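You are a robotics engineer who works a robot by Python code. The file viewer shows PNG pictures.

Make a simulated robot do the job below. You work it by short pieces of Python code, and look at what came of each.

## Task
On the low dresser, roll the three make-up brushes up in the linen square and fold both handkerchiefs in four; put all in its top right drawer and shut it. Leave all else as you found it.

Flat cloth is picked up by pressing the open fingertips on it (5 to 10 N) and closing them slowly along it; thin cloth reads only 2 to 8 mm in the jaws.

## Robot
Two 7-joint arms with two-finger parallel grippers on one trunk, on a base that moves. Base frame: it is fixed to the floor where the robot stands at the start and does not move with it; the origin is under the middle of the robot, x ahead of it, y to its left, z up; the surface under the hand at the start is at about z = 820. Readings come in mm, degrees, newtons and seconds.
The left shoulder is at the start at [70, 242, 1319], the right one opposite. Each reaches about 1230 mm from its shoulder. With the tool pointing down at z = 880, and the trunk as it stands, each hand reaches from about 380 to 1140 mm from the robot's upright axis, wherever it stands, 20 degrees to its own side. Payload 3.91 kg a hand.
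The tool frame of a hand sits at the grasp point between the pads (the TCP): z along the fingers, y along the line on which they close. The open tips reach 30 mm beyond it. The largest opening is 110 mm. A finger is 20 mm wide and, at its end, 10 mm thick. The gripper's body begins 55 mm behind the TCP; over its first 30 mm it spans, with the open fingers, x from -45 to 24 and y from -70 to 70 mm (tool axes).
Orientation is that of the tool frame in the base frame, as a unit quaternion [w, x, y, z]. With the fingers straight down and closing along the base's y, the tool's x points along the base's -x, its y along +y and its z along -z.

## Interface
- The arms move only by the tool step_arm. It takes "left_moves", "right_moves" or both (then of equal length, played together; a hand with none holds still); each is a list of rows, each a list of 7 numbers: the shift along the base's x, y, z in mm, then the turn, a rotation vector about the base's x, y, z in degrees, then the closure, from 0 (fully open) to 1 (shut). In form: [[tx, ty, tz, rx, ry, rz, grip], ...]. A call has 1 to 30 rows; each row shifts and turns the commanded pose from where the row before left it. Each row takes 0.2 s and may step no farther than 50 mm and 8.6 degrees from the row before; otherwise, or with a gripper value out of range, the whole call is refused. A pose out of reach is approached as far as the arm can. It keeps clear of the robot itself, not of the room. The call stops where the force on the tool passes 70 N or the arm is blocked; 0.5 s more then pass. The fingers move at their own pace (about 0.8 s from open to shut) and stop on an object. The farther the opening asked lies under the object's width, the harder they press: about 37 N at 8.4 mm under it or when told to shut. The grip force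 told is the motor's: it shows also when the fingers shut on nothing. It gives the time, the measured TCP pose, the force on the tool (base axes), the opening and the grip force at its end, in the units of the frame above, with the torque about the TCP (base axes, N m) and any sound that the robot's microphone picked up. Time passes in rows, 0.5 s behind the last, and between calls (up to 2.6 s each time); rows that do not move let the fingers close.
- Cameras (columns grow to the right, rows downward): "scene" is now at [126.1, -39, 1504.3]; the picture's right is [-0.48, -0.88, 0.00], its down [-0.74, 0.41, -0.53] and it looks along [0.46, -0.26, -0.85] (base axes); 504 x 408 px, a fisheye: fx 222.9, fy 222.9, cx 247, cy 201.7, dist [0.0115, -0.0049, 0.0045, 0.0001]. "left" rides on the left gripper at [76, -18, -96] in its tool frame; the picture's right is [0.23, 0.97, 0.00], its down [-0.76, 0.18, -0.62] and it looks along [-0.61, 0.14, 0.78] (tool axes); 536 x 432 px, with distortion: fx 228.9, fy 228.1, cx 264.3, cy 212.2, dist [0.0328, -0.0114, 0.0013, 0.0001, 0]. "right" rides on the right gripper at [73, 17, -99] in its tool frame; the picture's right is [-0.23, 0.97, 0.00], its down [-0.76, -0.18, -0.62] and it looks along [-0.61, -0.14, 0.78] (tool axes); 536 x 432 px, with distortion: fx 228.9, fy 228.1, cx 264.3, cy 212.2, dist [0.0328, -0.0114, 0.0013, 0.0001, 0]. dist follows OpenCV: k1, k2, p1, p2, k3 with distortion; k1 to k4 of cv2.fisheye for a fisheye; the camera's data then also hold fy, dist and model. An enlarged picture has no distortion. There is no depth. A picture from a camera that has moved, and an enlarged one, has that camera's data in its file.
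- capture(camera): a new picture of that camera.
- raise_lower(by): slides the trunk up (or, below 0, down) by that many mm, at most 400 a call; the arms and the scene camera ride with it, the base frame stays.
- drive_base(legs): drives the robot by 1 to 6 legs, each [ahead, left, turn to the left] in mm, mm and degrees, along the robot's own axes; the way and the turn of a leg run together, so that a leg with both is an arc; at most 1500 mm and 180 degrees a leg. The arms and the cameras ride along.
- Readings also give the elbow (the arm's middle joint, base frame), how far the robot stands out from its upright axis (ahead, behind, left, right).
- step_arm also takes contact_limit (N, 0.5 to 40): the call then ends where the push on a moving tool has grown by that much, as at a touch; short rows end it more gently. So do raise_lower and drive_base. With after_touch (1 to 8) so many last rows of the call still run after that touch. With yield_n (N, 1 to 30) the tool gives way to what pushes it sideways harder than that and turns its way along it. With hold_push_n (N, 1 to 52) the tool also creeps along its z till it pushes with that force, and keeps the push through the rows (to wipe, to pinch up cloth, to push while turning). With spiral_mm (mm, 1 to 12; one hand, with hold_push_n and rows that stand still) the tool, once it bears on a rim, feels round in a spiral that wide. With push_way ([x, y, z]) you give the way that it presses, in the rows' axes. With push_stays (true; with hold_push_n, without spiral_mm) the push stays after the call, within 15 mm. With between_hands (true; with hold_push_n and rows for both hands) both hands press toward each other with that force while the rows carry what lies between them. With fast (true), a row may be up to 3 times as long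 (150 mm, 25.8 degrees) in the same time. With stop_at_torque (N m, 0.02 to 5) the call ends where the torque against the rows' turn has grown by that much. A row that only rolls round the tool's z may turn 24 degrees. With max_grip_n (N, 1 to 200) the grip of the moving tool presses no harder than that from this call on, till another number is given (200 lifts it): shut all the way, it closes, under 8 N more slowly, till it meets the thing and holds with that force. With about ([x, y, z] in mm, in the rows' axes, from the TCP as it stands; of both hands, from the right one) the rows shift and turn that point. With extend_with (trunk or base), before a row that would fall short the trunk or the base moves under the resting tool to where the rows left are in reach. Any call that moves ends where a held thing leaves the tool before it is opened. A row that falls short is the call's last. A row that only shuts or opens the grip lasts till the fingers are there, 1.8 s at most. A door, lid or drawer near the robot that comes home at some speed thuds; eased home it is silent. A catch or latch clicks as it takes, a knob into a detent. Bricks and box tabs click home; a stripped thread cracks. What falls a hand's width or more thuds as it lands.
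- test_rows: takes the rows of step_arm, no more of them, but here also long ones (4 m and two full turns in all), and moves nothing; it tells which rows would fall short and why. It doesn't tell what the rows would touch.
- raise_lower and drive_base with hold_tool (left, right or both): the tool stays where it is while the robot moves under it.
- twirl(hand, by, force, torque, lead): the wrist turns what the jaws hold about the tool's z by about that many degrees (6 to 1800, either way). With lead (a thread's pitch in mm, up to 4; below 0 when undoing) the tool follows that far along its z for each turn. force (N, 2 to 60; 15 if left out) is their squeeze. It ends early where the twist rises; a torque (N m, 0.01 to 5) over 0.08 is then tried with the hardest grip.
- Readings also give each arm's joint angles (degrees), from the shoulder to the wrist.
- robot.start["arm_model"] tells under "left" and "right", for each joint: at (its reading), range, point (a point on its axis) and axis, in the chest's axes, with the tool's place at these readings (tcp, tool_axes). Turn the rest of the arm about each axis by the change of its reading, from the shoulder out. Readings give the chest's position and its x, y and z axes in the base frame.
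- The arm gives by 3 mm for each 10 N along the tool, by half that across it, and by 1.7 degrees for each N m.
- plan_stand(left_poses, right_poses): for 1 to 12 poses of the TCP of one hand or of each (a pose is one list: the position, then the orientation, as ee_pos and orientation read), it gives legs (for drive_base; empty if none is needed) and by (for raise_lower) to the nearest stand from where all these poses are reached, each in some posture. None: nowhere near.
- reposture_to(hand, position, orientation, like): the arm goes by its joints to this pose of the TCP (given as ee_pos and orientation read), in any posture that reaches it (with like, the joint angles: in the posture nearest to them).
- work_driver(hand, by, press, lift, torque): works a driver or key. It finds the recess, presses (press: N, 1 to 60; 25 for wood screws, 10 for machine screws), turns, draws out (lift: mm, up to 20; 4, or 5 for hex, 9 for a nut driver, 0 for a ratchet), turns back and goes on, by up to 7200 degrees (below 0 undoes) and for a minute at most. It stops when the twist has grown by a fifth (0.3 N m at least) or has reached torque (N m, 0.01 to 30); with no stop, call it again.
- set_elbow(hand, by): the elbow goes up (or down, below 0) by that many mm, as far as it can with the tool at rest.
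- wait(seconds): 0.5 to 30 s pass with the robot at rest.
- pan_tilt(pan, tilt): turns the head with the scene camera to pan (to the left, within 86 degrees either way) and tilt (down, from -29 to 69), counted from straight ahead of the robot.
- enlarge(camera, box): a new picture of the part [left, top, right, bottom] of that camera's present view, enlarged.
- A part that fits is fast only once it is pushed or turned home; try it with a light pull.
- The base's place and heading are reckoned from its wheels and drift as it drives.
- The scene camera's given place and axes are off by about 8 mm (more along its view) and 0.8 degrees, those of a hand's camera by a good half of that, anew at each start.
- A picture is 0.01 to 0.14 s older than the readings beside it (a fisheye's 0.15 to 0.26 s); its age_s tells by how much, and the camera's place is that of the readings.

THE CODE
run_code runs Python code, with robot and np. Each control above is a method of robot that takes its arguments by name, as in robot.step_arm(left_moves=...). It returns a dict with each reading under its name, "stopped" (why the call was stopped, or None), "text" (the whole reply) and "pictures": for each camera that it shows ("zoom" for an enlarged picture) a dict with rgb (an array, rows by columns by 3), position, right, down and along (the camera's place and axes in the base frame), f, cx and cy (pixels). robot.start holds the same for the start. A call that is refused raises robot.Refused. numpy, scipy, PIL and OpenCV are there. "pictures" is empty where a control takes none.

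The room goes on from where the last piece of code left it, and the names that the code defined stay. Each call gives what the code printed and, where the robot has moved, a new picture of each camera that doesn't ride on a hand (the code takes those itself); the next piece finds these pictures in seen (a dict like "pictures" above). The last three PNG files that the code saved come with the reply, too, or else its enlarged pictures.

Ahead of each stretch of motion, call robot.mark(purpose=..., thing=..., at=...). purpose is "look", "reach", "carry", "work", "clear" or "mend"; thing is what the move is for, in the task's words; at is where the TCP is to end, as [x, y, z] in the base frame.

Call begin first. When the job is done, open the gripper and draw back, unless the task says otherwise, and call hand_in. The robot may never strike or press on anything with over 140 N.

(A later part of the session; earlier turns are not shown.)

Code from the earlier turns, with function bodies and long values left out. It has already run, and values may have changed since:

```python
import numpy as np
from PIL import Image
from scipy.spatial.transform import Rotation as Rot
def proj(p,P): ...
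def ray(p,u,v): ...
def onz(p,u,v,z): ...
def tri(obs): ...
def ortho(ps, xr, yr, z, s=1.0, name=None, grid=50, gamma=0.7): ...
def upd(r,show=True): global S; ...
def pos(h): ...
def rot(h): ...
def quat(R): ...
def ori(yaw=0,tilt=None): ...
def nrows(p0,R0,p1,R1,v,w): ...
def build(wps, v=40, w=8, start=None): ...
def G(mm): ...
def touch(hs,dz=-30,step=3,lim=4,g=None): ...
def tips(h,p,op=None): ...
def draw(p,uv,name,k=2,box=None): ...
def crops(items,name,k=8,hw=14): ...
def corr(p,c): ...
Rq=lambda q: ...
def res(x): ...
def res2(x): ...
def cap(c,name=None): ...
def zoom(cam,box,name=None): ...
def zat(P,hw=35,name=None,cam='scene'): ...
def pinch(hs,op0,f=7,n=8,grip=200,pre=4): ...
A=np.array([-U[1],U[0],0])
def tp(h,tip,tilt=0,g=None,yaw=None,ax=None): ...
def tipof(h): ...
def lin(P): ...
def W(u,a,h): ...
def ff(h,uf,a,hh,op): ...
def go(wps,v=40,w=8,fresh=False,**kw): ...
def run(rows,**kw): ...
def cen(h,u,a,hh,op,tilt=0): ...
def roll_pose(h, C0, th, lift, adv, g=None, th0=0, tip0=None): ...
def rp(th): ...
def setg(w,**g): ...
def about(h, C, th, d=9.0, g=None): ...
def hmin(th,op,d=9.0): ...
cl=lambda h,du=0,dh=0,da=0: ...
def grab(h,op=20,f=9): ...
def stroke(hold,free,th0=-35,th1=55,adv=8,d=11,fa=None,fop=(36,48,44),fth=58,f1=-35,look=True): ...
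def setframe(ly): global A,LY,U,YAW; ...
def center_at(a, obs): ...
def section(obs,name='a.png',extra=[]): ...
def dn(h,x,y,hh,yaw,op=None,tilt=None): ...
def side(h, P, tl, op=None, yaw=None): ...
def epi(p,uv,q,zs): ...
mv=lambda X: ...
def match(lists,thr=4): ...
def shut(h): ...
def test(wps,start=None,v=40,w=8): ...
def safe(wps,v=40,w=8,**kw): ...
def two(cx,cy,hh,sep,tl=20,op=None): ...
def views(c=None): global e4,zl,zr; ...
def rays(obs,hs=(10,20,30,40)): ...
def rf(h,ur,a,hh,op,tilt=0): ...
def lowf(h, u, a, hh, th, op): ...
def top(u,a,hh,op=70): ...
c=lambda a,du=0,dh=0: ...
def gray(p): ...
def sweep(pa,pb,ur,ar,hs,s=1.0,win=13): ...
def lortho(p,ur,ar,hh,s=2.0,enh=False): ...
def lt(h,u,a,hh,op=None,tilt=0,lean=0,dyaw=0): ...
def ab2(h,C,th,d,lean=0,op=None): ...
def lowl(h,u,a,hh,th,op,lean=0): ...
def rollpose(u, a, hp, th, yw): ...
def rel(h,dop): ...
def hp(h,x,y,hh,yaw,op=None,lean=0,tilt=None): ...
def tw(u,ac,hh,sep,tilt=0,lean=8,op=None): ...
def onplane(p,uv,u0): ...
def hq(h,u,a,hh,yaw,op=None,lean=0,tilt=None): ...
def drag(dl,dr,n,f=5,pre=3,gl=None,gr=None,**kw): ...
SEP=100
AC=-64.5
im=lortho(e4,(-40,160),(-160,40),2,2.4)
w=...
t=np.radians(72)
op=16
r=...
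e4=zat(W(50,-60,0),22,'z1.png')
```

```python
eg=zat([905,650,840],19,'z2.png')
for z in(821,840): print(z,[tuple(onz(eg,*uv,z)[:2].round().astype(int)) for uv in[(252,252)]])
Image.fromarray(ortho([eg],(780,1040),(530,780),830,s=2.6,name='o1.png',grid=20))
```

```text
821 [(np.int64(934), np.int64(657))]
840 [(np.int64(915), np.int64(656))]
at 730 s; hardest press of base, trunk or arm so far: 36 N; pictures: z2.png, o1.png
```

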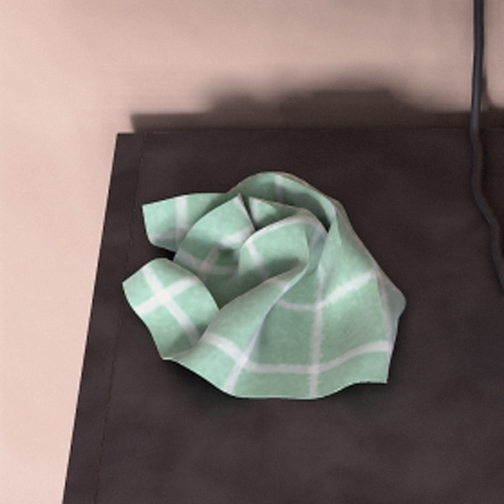

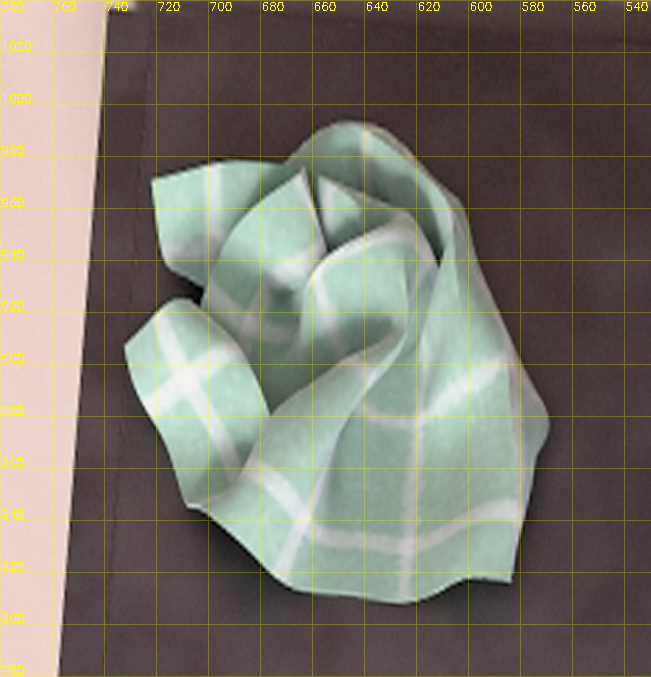

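```python
robot.mark(purpose='reach',thing='green handkerchief',at=[885,725,920])
w=[{'left':hp('left',640,600,115,-92,36,6,A*-28),'right':hp('right',600,385,112,86,36,6,A*-28),'v':42},
   {'left':hp('left',872,728,78,-90,36,10,A*-12),'right':hp('right',792,565,72,88,36,10,A*-12),'v':38}]
r=safe(w); print(r['left_elbow'],r['right_elbow'])
zr=zoom('right',[110,90,370,330],'r.png'); zl=zoom('left',[160,70,420,310],'l.png'); eg2=zat([880,650,840],19,'z2.png')
```

```text
t 733.9 stopped: None
  left [866.2, 734.1, 924.4] [0.14, 0.708, 0.692, 0.001] F [-0.2, 0.2, -0.6] open 36.3 gf 0.0
  right [786.3, 560.9, 917.5] [0.126, -0.695, 0.708, -0.016] F [-0.1, -1.0, 0.2] open 36.7 gf 0.1
   ["left joints allow a turn about the tool's z of: [140.0, -260.0]", "right joints allow a turn about the tool's z of: [210.0, -150.0]", 'hardest press of base, trunk or arm so far: 36 N', 'stops so far: 6']
[496.0, 1137.0, 1231.0] [403.0, 158.0, 1093.0]
at 734 s; hardest press of base, trunk or arm so far: 36 N; pictures: scene, r.png, l.png, z2.png
```

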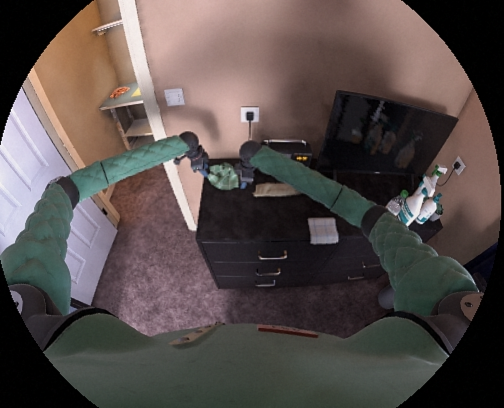

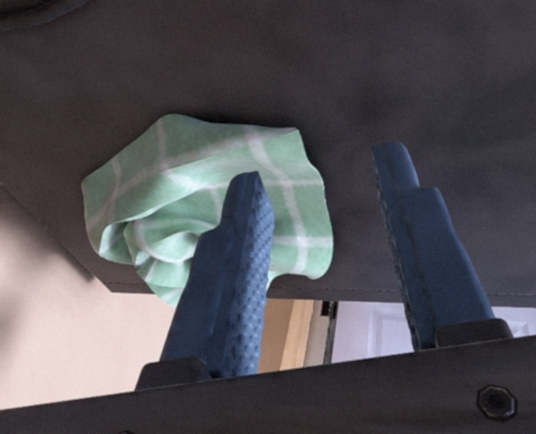

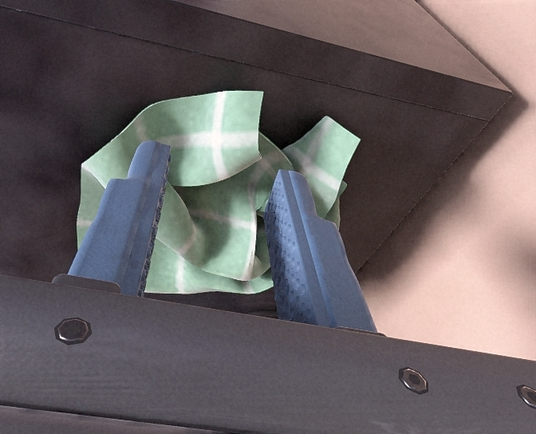

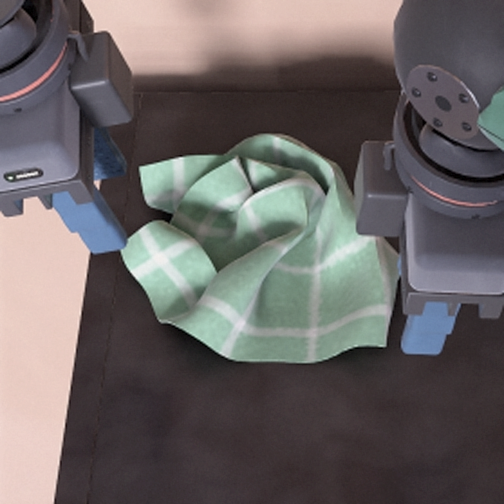

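```python
zr2=zoom('right',[150,125,280,255],'r.png'); zl2=zoom('left',[205,105,350,250],'l.png'); zr3=zoom('right',[215,135,275,195],'r2.png')
for n,ob in dict(NL=[(eg2,121,252),(zl,263,91)],FL=[(eg2,140,165),(zl,360,138)],NR=[(eg2,386,347),(zr,298,128)],R2=[(eg2,400,262),(zr,170,114)]).items():
    X,e=tri(ob); print(n,X.round(1),np.round(e,1))
```

```text
NL [900.8 729.9 832. ] [1.9 1.9]
FL [953.2 718.8 846.7] [0.4 0.4]
NR [816.1 583.8 830. ] [0.4 0.4]
R2 [884.7 571.1 822.5] [1. 1.]
at 734 s; hardest press of base, trunk or arm so far: 36 N; pictures: r.png, l.png, r2.png
```

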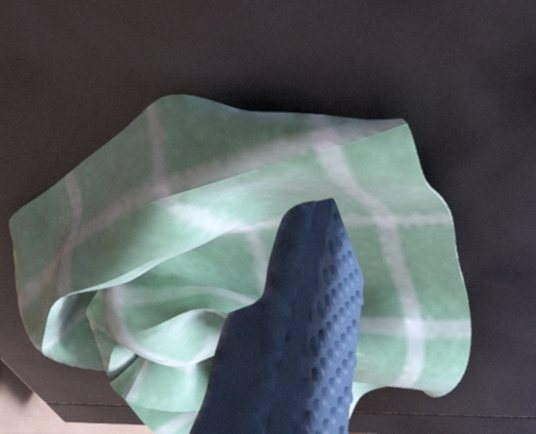

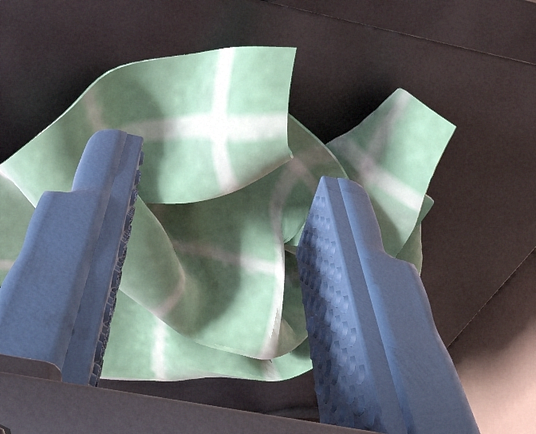

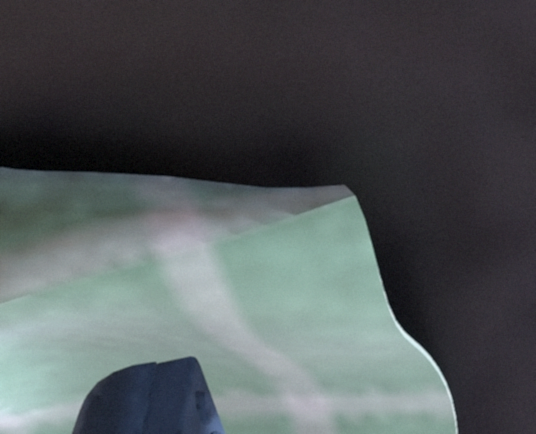

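```python
eg3=zat([870,690,840],9,'z2.png')
def epi(p,uv,q,hs):
    o=np.array(p['position']); d=ray(p,*uv); return proj(q,np.array([o+d*(820+h-o[2])/d[2] for h in hs]))
pts=[(295,48),(222,127),(288,158),(118,68),(227,49),(3,165)]
draw(eg3,np.vstack([epi(zl2,uv,eg3,(0,10,20,30,40,50)) for uv in pts]),'z2.png',2)
```

```text
at 734 s; hardest press of base, trunk or arm so far: 36 N; pictures: z2.png
```

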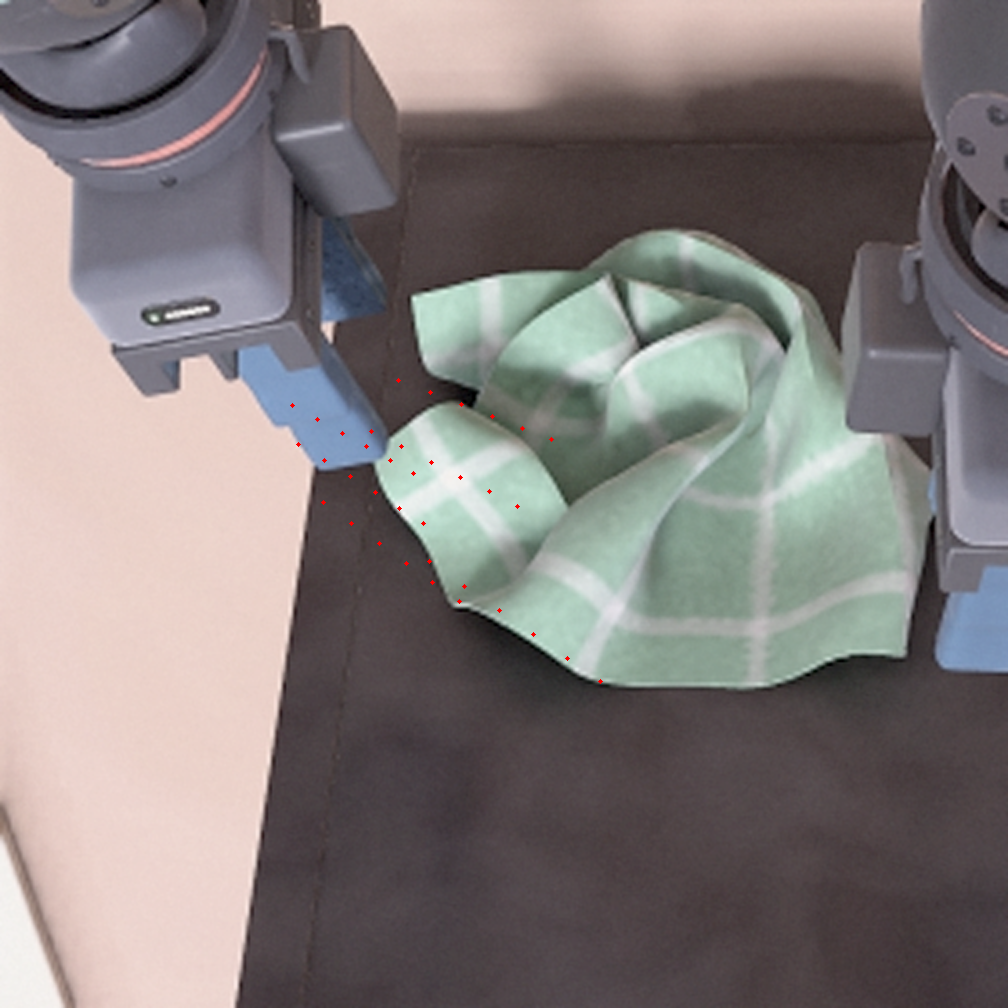

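```python
draw(eg3,np.vstack([epi(zl2,uv,eg3,(0,10,20,30,40,50)) for uv in[(456,127),(402,88),(425,203),(365,163)]]),'z2.png',2)
zl3=zoom('left',[285,125,345,185],'l.png')
for n,ob in dict(FL=[(eg3,206,148.5),(zl2,456,127)],a=[(eg3,212,182),(zl2,402,88)],b=[(eg3,245,139),(zl2,425,203)],c=[(eg3,245,175),(zl2,365,163)]).items():
    X,e=tri(ob); print(n,X.round(1),np.round(e,1))
```

```text
FL [952.4 718.9 847. ] [0.7 0.7]
a [942.  717.9 828.6] [0.3 0.3]
b [950.9 695.4 854.2] [0.7 0.7]
c [934.4 697.2 840. ] [0.3 0.3]
at 734 s; hardest press of base, trunk or arm so far: 36 N; pictures: z2.png, l.png
```

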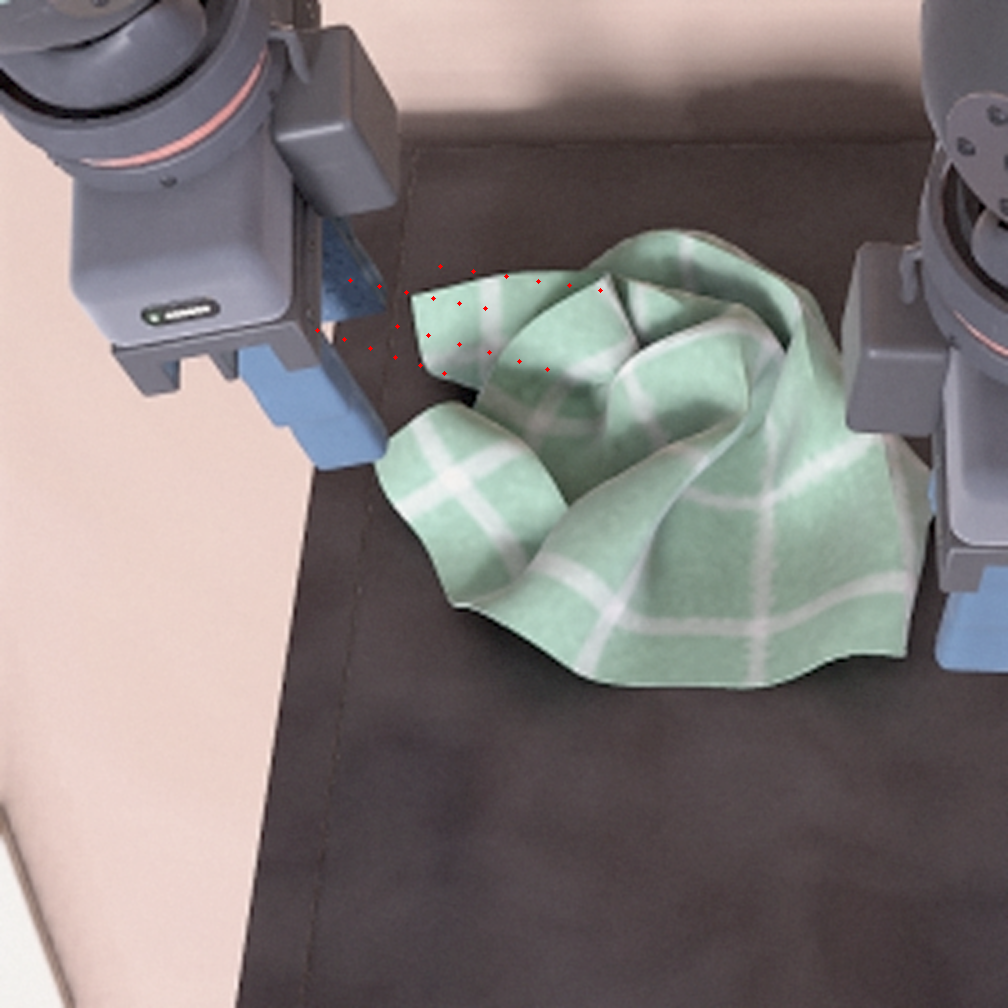

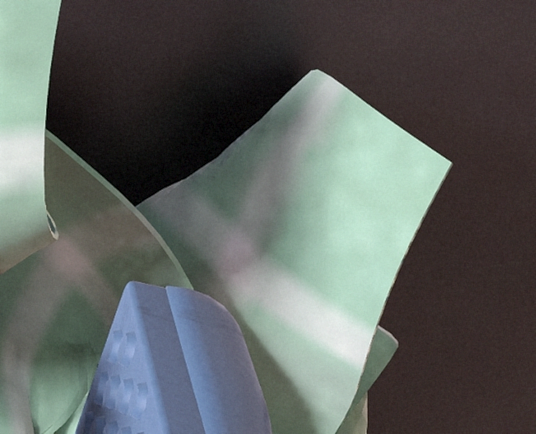

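```python
def frame(zdir,ydir):
    z=np.array(zdir,float); z/=np.linalg.norm(z); y=np.array(ydir,float); y-=z*(y@z); y/=np.linalg.norm(y)
    return Rot.from_matrix(np.stack([np.cross(y,z),y,z],1))
def at(tip,R,op=None,back=0): return (np.array(tip,float)-R.apply([0,0,30.+back]),R,None if op is None else G(op))
RL=frame((-0.07,-0.78,-0.62),(0.95,-0.05,-0.22)); T=np.array([945.5,703.5,839.])
print(RL.as_matrix().round(2),[ (T+RL.apply([x,y,0]))[2].round() for x in(-10,10) for y in(-23,23)])
robot.mark(purpose='reach',thing='green handkerchief',at=list(at(T,RL)[0]))
w=[{'left':at(T,RL,26,50),'right':hp('right',740,490,110,86,36,30),'v':25},{'left':at(T,RL,26,22),'right':hp('right',700,450,130,86,36,48),'v':14}]
r=safe(w); zl=zoom('left',[190,90,370,270],'l.png'); draw(zl,proj(zl,np.array([T,T+RL.apply([0,13,0]),T+RL.apply([0,-13,0]),[952.4,718.9,847]])),'l.png',1); eg3=zat([920,700,850],9,'z2.png')
```

```text
[[-0.1  1.  -0.1]
 [ 0.6  0.  -0.8]
 [-0.8 -0.2 -0.6]] [np.float64(850.0), np.float64(843.0), np.float64(835.0), np.float64(828.0)]
t 737.3 stopped: None
  left [948.8, 743.2, 870.5] [0.258, 0.6, 0.669, -0.355] F [-0.3, 0.4, -0.5] open 26.1 gf 0.1
  right [698.0, 426.6, 966.7] [0.295, -0.623, 0.669, 0.278] F [0.8, -1.0, 0.8] open 36.7 gf 0.0
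   ["left joints allow a turn about the tool's z of: [90.0, -270.0]", "right joints allow a turn about the tool's z of: [230.0, -110.0]", 'hardest press of base, trunk or arm so far: 36 N', 'stops so far: 6']
at 737 s; hardest press of base, trunk or arm so far: 36 N; pictures: scene, l.png, z2.png
```

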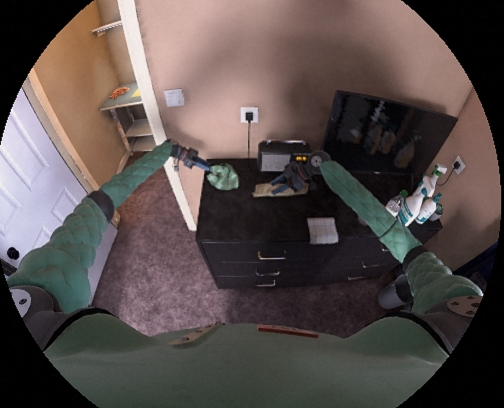

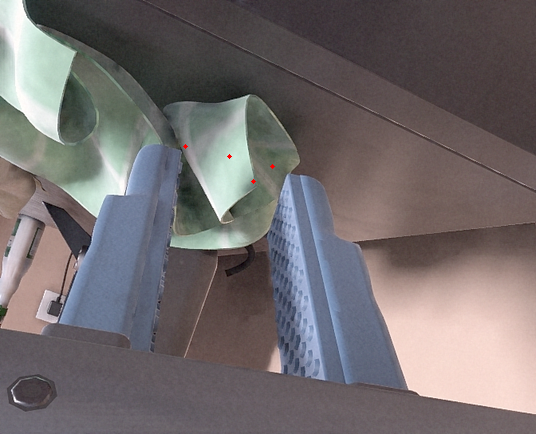

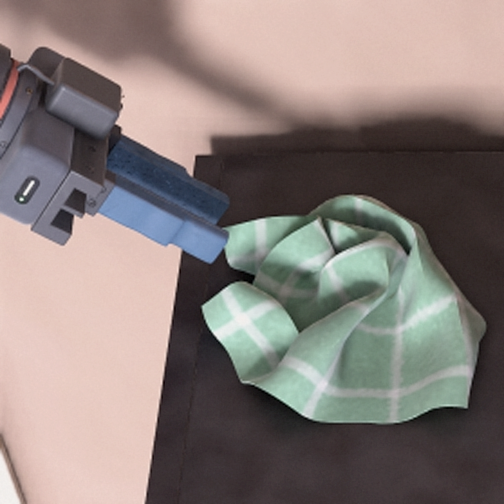

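```python
for n,ob in dict(FL=[(zl3,451,163),(zl,248,187)],a=[(zl3,316,70),(zl,250,95)],back=[(zl3,398,343),(zl,299,161)]).items():
    X,e=tri(ob); print(n,X.round(1),np.round(e,1),RL.inv().apply(X-T).round(1))
zl4=zoom('left',[235,115,305,195],'l.png')
```

```text
FL [951.5 719.9 849.2] [0.1 0.1] [  1.5   4.9 -19.5]
a [944.  715.3 824.3] [0.4 0.4] [18.9  1.3  0.1]
back [974.3 673.  824.7] [2.9 2.9] [-12.2  29.5  30.7]
at 737 s; hardest press of base, trunk or arm so far: 36 N; pictures: l.png
```

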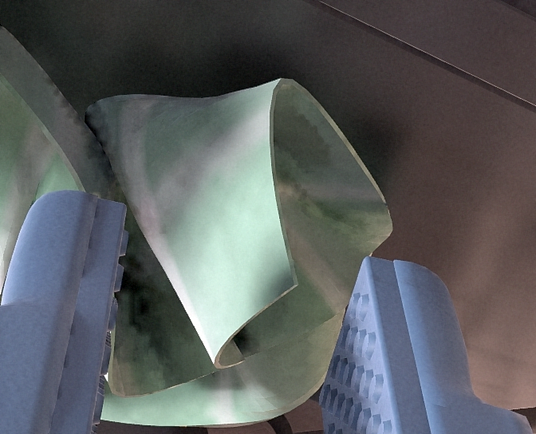

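```python
T2_=T+RL.apply([1,3,-2])
r=go([{'left':at(T2_,RL,24),'v':8}],show=False)
r=go([{'left':(None,None,1.0),'n':4},{'left':(None,None,None),'n':2}],max_grip_n=200); zl=zoom('left',[190,90,370,270],'l.png')
if r['left_opening']>1:
    robot.mark(purpose='work',thing='green handkerchief',at=[670,680,1190])
    w=[{'left':at(T2_+[0,0,40],RL),'v':15},{'left':hp('left',880,690,190,-92,None,42),'v':32},{'left':hp('left',790,675,330,-94,None,30),'v':34},{'left':hp('left',660,665,352,-94.5,None,25),'v':30}]
    r=safe(w); robot.wait(seconds=1); e4=zat([660,660,1010],62,'z1.png'); pr=cap('right','r.png')
```

```text
t 746.0 stopped: None
  left [950.4, 728.8, 856.1] [0.259, 0.6, 0.669, -0.355] F [-0.4, 0.7, -0.6] open 1.6 gf 36.3
  right [698.2, 427.6, 967.4] [0.296, -0.623, 0.669, 0.278] F [0.6, -0.7, 0.7] open 36.7 gf 0.0
   ["left joints allow a turn about the tool's z of: [90.0, -270.0]", 'hardest press of base, trunk or arm so far: 36 N', 'stops so far: 6']
t 750.5 stopped: None
  left [661.3, 678.1, 1197.7] [0.145, 0.718, 0.661, -0.163] F [-0.2, 0.3, -0.5] open 1.6 gf 37.0
  right [698.6, 428.1, 966.6] [0.295, -0.623, 0.67, 0.277] F [0.5, -0.8, 0.4] open 36.7 gf 0.1
   ["left joints allow a turn about the tool's z of: [140.0, -190.0]", 'hardest press of base, trunk or arm so far: 36 N', 'stops so far: 6']
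at 752 s; hardest press of base, trunk or arm so far: 36 N; pictures: scene, l.png, z1.png, r.png
```

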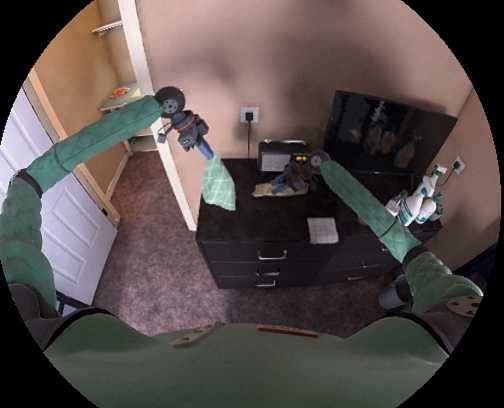

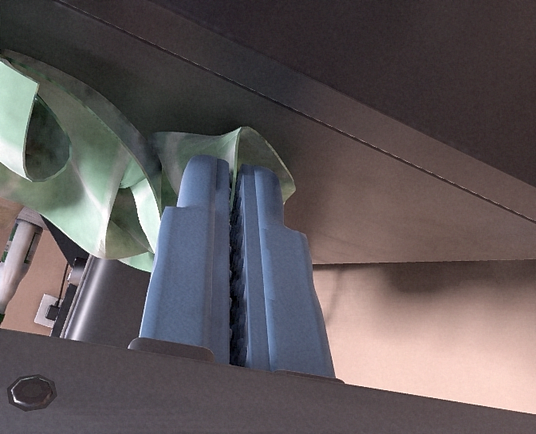

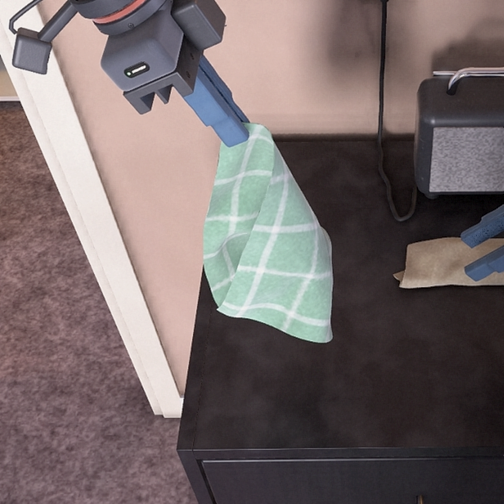

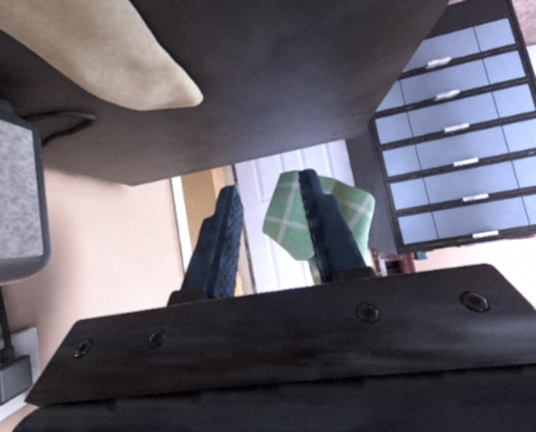

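```python
e4=zoom('scene',[184,146,252,216],'z1.png'); zr=zoom('right',[250,155,390,295],'r.png'); pl=cap('left','l.png')
```

```text
at 754 s; hardest press of base, trunk or arm so far: 36 N; pictures: z1.png, r.png, l.png
```

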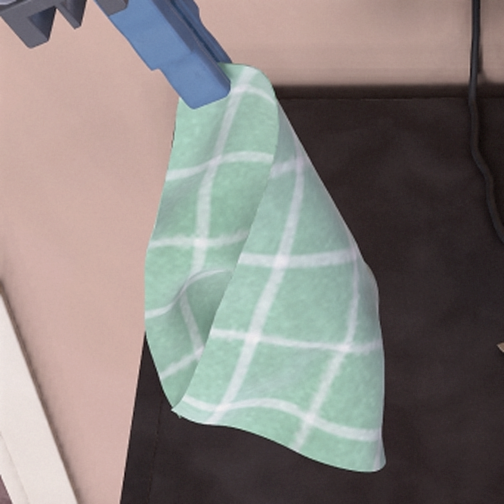

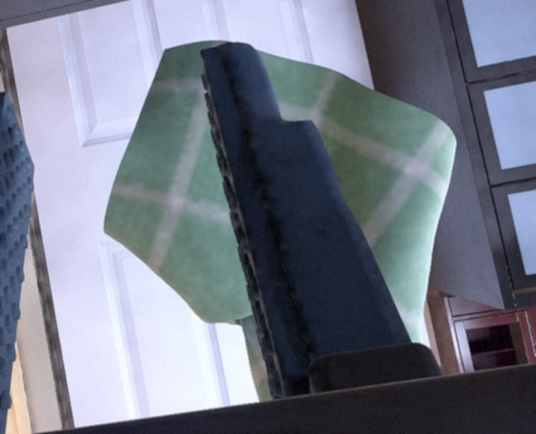

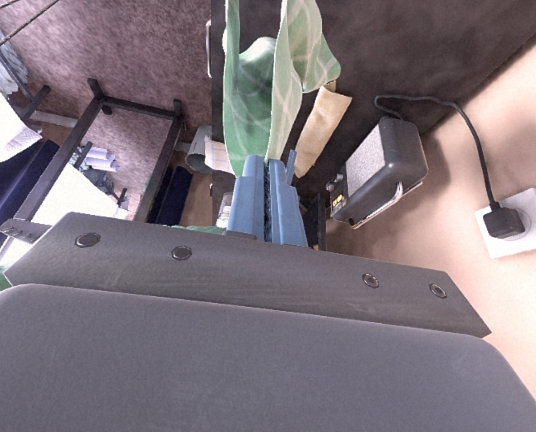

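```python
X,e=tri([(e4,175,412),(zr,455,135)]); print(X.round(1),np.round(e,1)); X2,e=tri([(e4,383,469),(zr,165,48)]); print(X2.round(1),np.round(e,1))
tl=tipof('left'); NT=np.array([690,625,tl[2]]); Rz=Rot.from_euler('z',90,degrees=True); Xc=NT+Rz.apply(X-tl); sd=Rz.apply(X2-X); sd[2]=0; sd/=np.linalg.norm(sd); print(Xc,sd)
yw=np.degrees(np.arctan2(sd[1],sd[0]))
robot.mark(purpose='reach',thing='green handkerchief',at=list(Xc-sd*30))
P=Xc-sd*60
w=[{'left':hp('left',690,625,tl[2]-820,-4.5,None,25),'right':hp('right',P[0],P[1],P[2]-820,yw,40,80),'v':22}]
r=safe(w,w=6); robot.wait(seconds=1); print(r['right_joint angles'])
e4=zat([680,610,1010],42,'z1.png'); pr=cap('right','r.png')
```

```text
[596.  700.9 971.9] [28.4 28.4]
[678.3 604.9 884.3] [26.8 26.8]
[654.5 561.  971.9] [0.8 0.7 0. ]
t 757.7 stopped: None
  left [676.8, 626.1, 1195.3] [0.218, 0.039, 0.975, -0.013] F [-0.2, 0.1, -0.3] open 1.6 gf 36.1
  right [585.2, 502.9, 974.8] [0.602, -0.265, 0.719, 0.226] F [0.2, -0.2, -0.7] open 39.8 gf 0.1
   ["left joints allow a turn about the tool's z of: [280.0, -110.0]", "right joints allow a turn about the tool's z of: [100.0, -310.0]", 'hardest press of base, trunk or arm so far: 36 N', 'stops so far: 6']
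[-5.2, 25.8, -26.1, 120.6, 47.7, -25.1, -26.3]
at 759 s; hardest press of base, trunk or arm so far: 36 N; pictures: scene, z1.png, r.png
```

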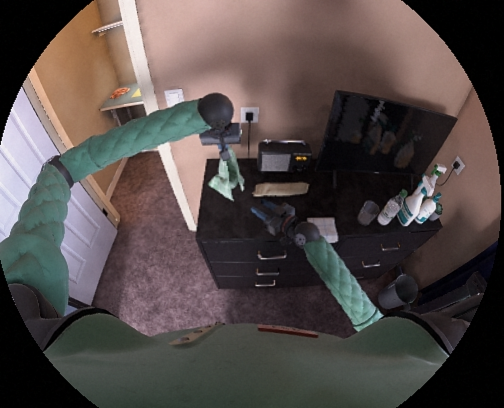

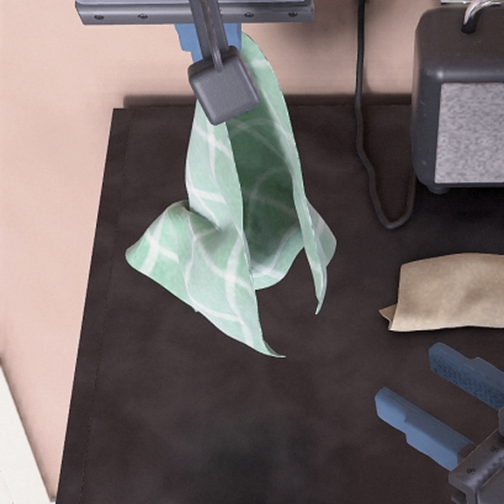

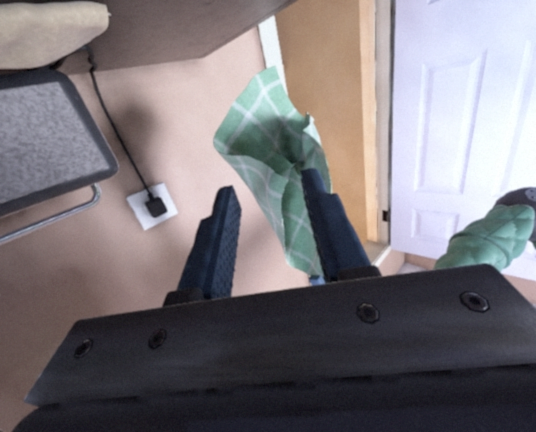

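```python
zr=zoom('right',[205,55,365,215],'r.png'); e5=zoom('scene',[212,168,252,208],'z1.png')
draw(zr,np.vstack([epi(e4,uv,zr,range(60,240,20)) for uv in[(285,357),(318,314)]]),'r.png',2)
```

```text
at 759 s; hardest press of base, trunk or arm so far: 36 N; pictures: z1.png, r.png
```

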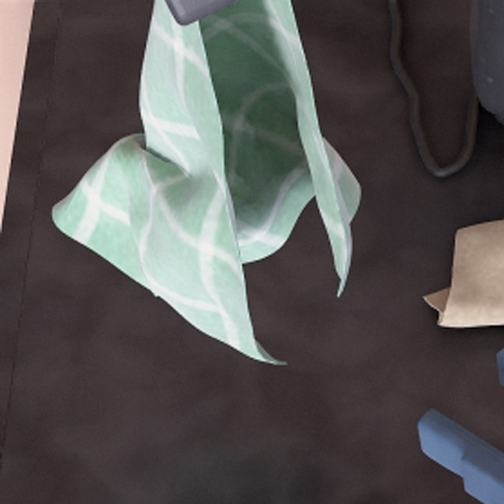

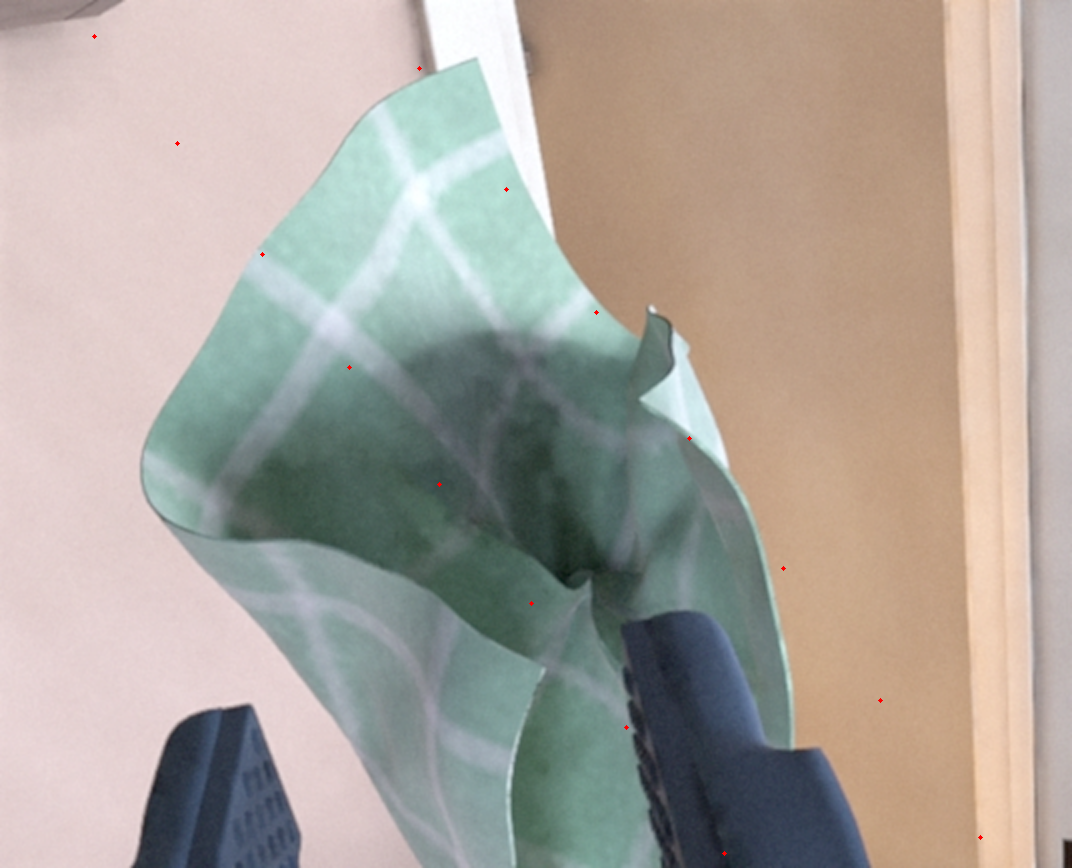

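```python
C,e=tri([(e5,339,297),(zr,272,335)]); print(C.round(1),np.round(e,1),np.linalg.norm(C-tipof('left')))
C2,e=tri([(e5,287,363),(zr,326,153)]); print('other',C2.round(1),np.round(e,1),np.linalg.norm(C2-tipof('left')))
def epi2(p,uv,q,ds):
    o=np.array(p['position']); d=ray(p,*uv); return proj(q,np.array([o+d*x for x in ds]))
o=np.array(zr['position']); print(np.linalg.norm(C-o))
pts=[(256,380),(257,425),(226,307),(170,276),(72,232)]
draw(e5,np.vstack([epi2(zr,uv,e5,range(170,330,10)) for uv in pts]),'z1.png',2)
```

```text
[650.9 574.  989.6] [1. 1.] 189.6896211121677
other [648.  601.8 942.8] [4. 4.] 230.30088676269668
210.05774846091745
at 759 s; hardest press of base, trunk or arm so far: 36 N; pictures: z1.png
```

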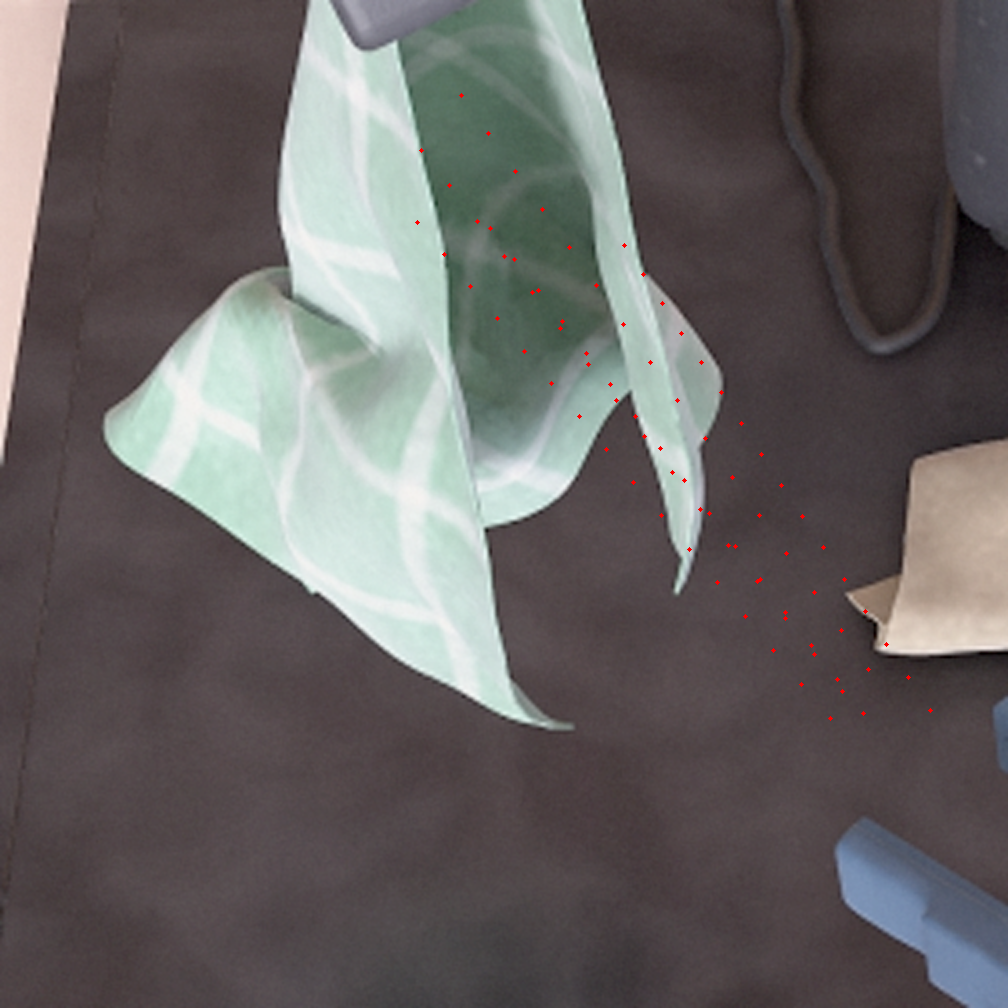

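```python
RR=frame((1,0.04,-0.05),(0,1,0)); T=np.array([670,574,995.])
robot.mark(purpose='reach',thing='green handkerchief',at=list(at(T,RR)[0]))
r=safe([{'right':at(T,RR,30,32),'v':16}],w=6)
zr=zoom('right',[190,110,350,270],'r.png'); e5=zoom('scene',[212,168,252,208],'z1.png')
draw(zr,proj(zr,np.array([C,T,T+RR.apply([0,15,0]),T+RR.apply([0,-15,0])])),'r.png',1)
```

```text
t 763.3 stopped: None
  left [677.4, 628.7, 1195.4] [0.218, 0.038, 0.975, -0.014] F [0.0, -0.1, -0.2] open 1.6 gf 37.4
  right [606.7, 571.6, 995.9] [0.688, -0.014, 0.726, 0.017] F [-0.6, 0.1, -1.6] open 30.4 gf 0.1
   ["right joints allow a turn about the tool's z of: [0.0, -310.0]", 'hardest press of base, trunk or arm so far: 36 N', 'stops so far: 6']
at 764 s; hardest press of base, trunk or arm so far: 36 N; pictures: scene, z1.png, r.png
```

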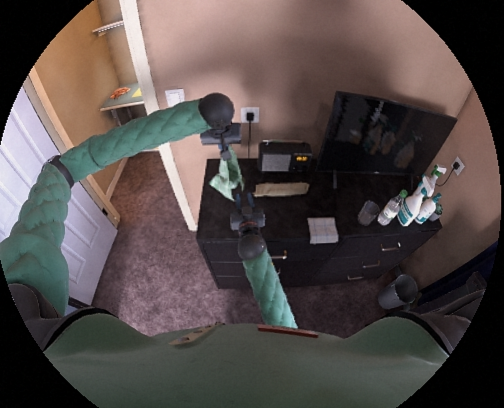

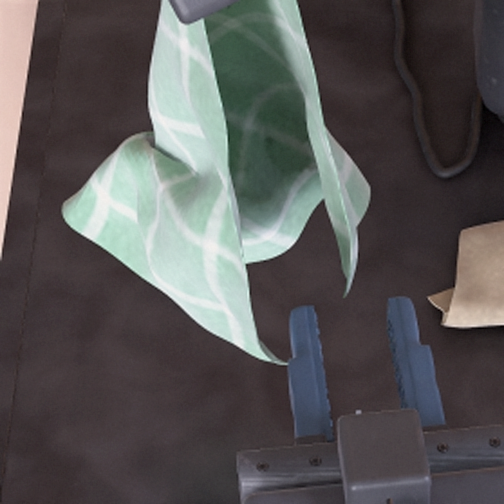

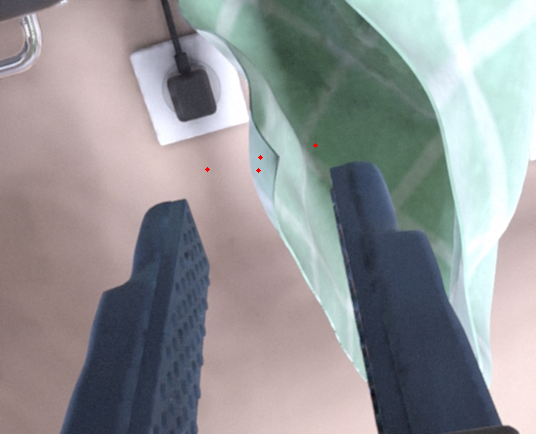

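```python
r=go([{'right':at(T+[0,2,-1],RR,28),'v':12}],show=False)
r=go([{'right':(None,None,1.0),'n':4},{'right':(None,None,None),'n':2}],max_grip_n=200); zr=zoom('right',[190,110,350,270],'r.png')
if r['right_opening']>1:
    AC=330
    robot.mark(purpose='work',thing='green handkerchief',at=list(W(-10,AC-100,290)))
    w=[{'left':hp('left',650,675,325,-45,None,22),'right':hp('right',640,560,205,35,None,58),'v':20},
       {'left':hp('left',600,712,290,-80,None,20),'right':hp('right',590,540,240,68,None,32),'v':20},dict(tw(-10,AC,265,200,0,15),v=20)]
    r=safe(w,w=7); e4=zat(W(-10,AC,150),58,'z1.png'); pr=cap('right','r.png'); pl=cap('left','l.png')
```

```text
t 772.3 stopped: None
  left [677.7, 627.6, 1195.3] [0.218, 0.039, 0.975, -0.014] F [-0.3, 0.2, -0.4] open 1.6 gf 36.6
  right [639.5, 574.0, 992.9] [0.689, -0.012, 0.724, 0.019] F [-0.6, 0.4, -1.2] open 2.0 gf 26.9
   ["right joints allow a turn about the tool's z of: [0.0, -310.0]", 'hardest press of base, trunk or arm so far: 36 N', 'stops so far: 6']
t 776.8 stopped: None
  left [552.4, 738.7, 1110.9] [0.087, 0.727, 0.673, -0.102] F [-0.3, 0.2, -0.3] open 1.6 gf 37.0
  right [534.0, 522.4, 1110.8] [0.094, -0.671, 0.73, 0.09] F [0.1, -1.2, 0.6] open 2.0 gf 26.6
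   ["left joints allow a turn about the tool's z of: [150.0, -190.0]", "right joints allow a turn about the tool's z of: [190.0, -160.0]", 'hardest press of base, trunk or arm so far: 36 N', 'stops so far: 6']
at 777 s; hardest press of base, trunk or arm so far: 36 N; pictures: scene, z1.png, r.png, l.png
```

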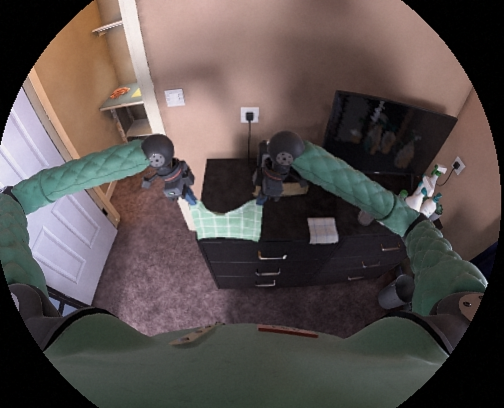

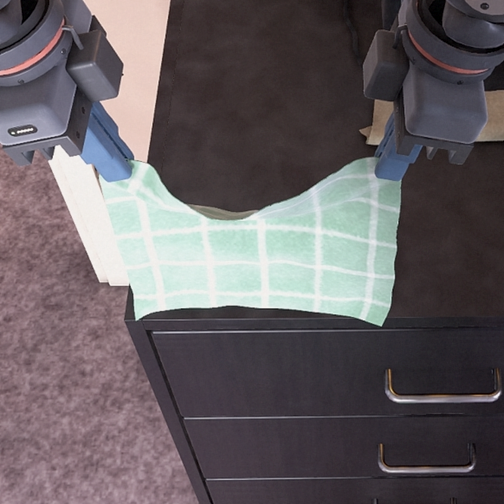

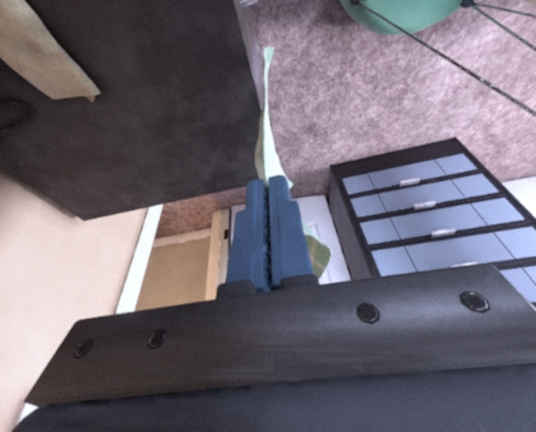

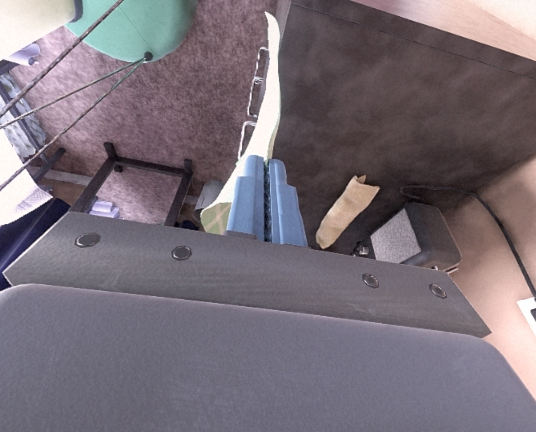

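```python
r=go([dict(tw(-16,AC-6,255,212,0,9),v=6)],show=False)
r=go([dict(tw(-20,AC-8,245,240,0,6),v=3)],contact_limit=1.2); d=lin(tipof('left'))-lin(tipof('right')); print(d)
e4=zat(W(-20,AC-8,130),55,'z1.png'); pr=cap('right','r.png'); pl=cap('left','l.png')
```

```text
t 780.8 stopped: stopped in row 4 (right hand): the force on the tool changed by as much as was asked; the commanded pose now lies on the row's line, as far along as the tool got
  left [545.5, 736.7, 1099.0] [0.044, 0.731, 0.679, -0.056] F [-0.1, -0.2, -0.3] open 1.6 gf 37.0
  right [526.8, 508.8, 1099.9] [0.046, -0.676, 0.734, 0.052] F [0.1, -0.8, 0.6] open 2.0 gf 27.0
   ["left joints allow a turn about the tool's z of: [160.0, -190.0]", "right joints allow a turn about the tool's z of: [190.0, -170.0]", 'hardest press of base, trunk or arm so far: 36 N', 'stops so far: 6', "stopped in row 4 (right hand): the force on the tool changed by as much as was asked; the commanded pose now lies on the row's line, as far along as the tool got"]
[  0.8 220.3  -0.9]
at 781 s; hardest press of base, trunk or arm so far: 36 N; pictures: scene, z1.png, r.png, l.png
```

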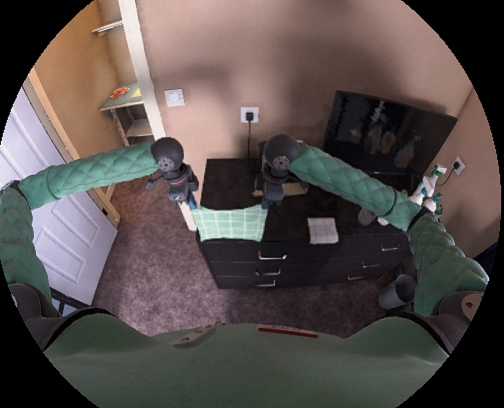

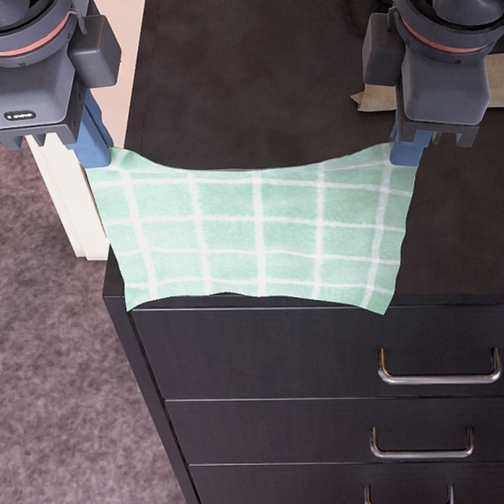

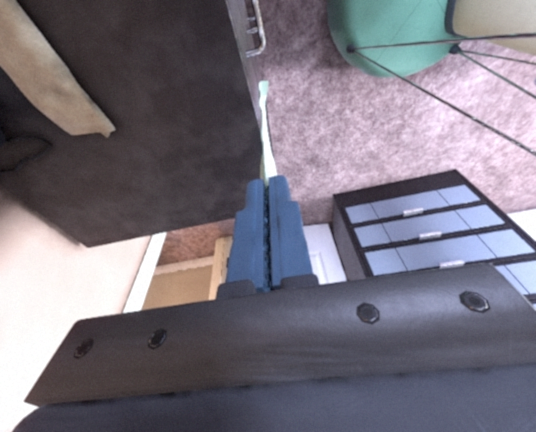

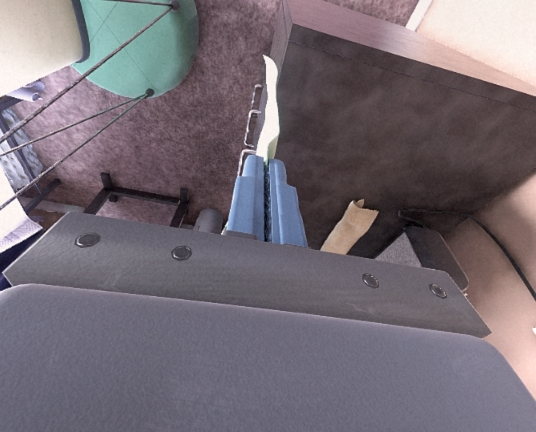

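```python
F=[onplane(e4,uv,-18) for uv in[(128,311),(385,315),(230,294)]]; print(np.round(F),np.linalg.norm(F[0]-F[1]))
r=go([dict(tw(-22,AC-8,240,244,0,5),v=2.5)],contact_limit=2.2); d=lin(tipof('left'))-lin(tipof('right')); print(d)
e4=zat(W(-20,AC-8,130),55,'z1.png')
```

```text
[[-18. 451.   4.]
 [-18. 214.  -8.]
 [-18. 355.  36.]] 237.56970548460978
t 782.9 stopped: stopped in row 3 (right hand): the force on the tool changed by as much as was asked; the commanded pose now lies on the row's line, as far along as the tool got
  left [545.0, 737.8, 1097.6] [0.041, 0.733, 0.677, -0.049] F [-0.3, -1.1, -0.3] open 1.6 gf 36.7
  right [526.0, 507.5, 1098.0] [0.041, -0.675, 0.735, 0.043] F [0.1, 0.1, 0.2] open 2.0 gf 27.0
   ["left joints allow a turn about the tool's z of: [160.0, -190.0]", "right joints allow a turn about the tool's z of: [190.0, -170.0]", 'hardest press of base, trunk or arm so far: 36 N', 'stops so far: 6', "stopped in row 3 (right hand): the force on the tool changed by as much as was asked; the commanded pose now lies on the row's line, as far along as the tool got"]
[  0.9 223.7  -0.4]
at 783 s; hardest press of base, trunk or arm so far: 36 N; pictures: scene, z1.png
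```

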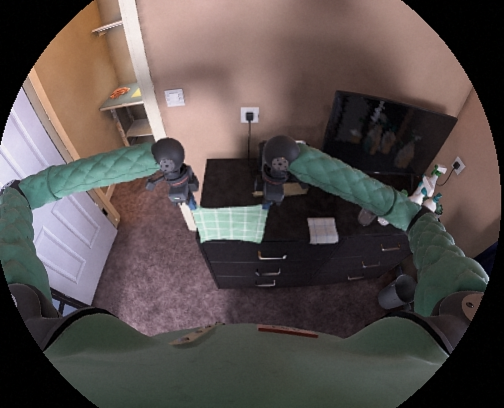

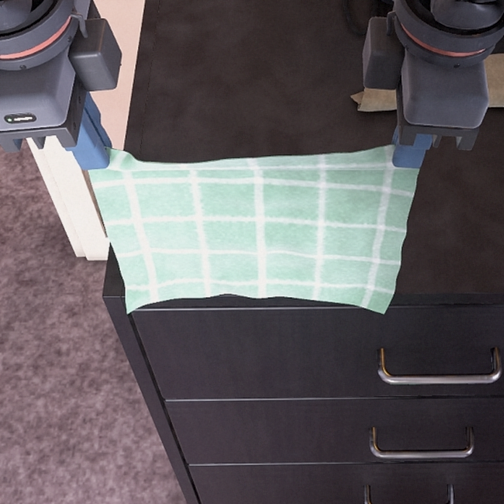

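```python
z2=zat(W(-20,AC-8,238),44,'z2.png'); z3=zat(W(-20,AC+80,238),14,'z3.png'); zl=zoom('left',[200,40,340,230],'l.png')
```

```text
at 783 s; hardest press of base, trunk or arm so far: 36 N; pictures: z2.png, z3.png, l.png
```

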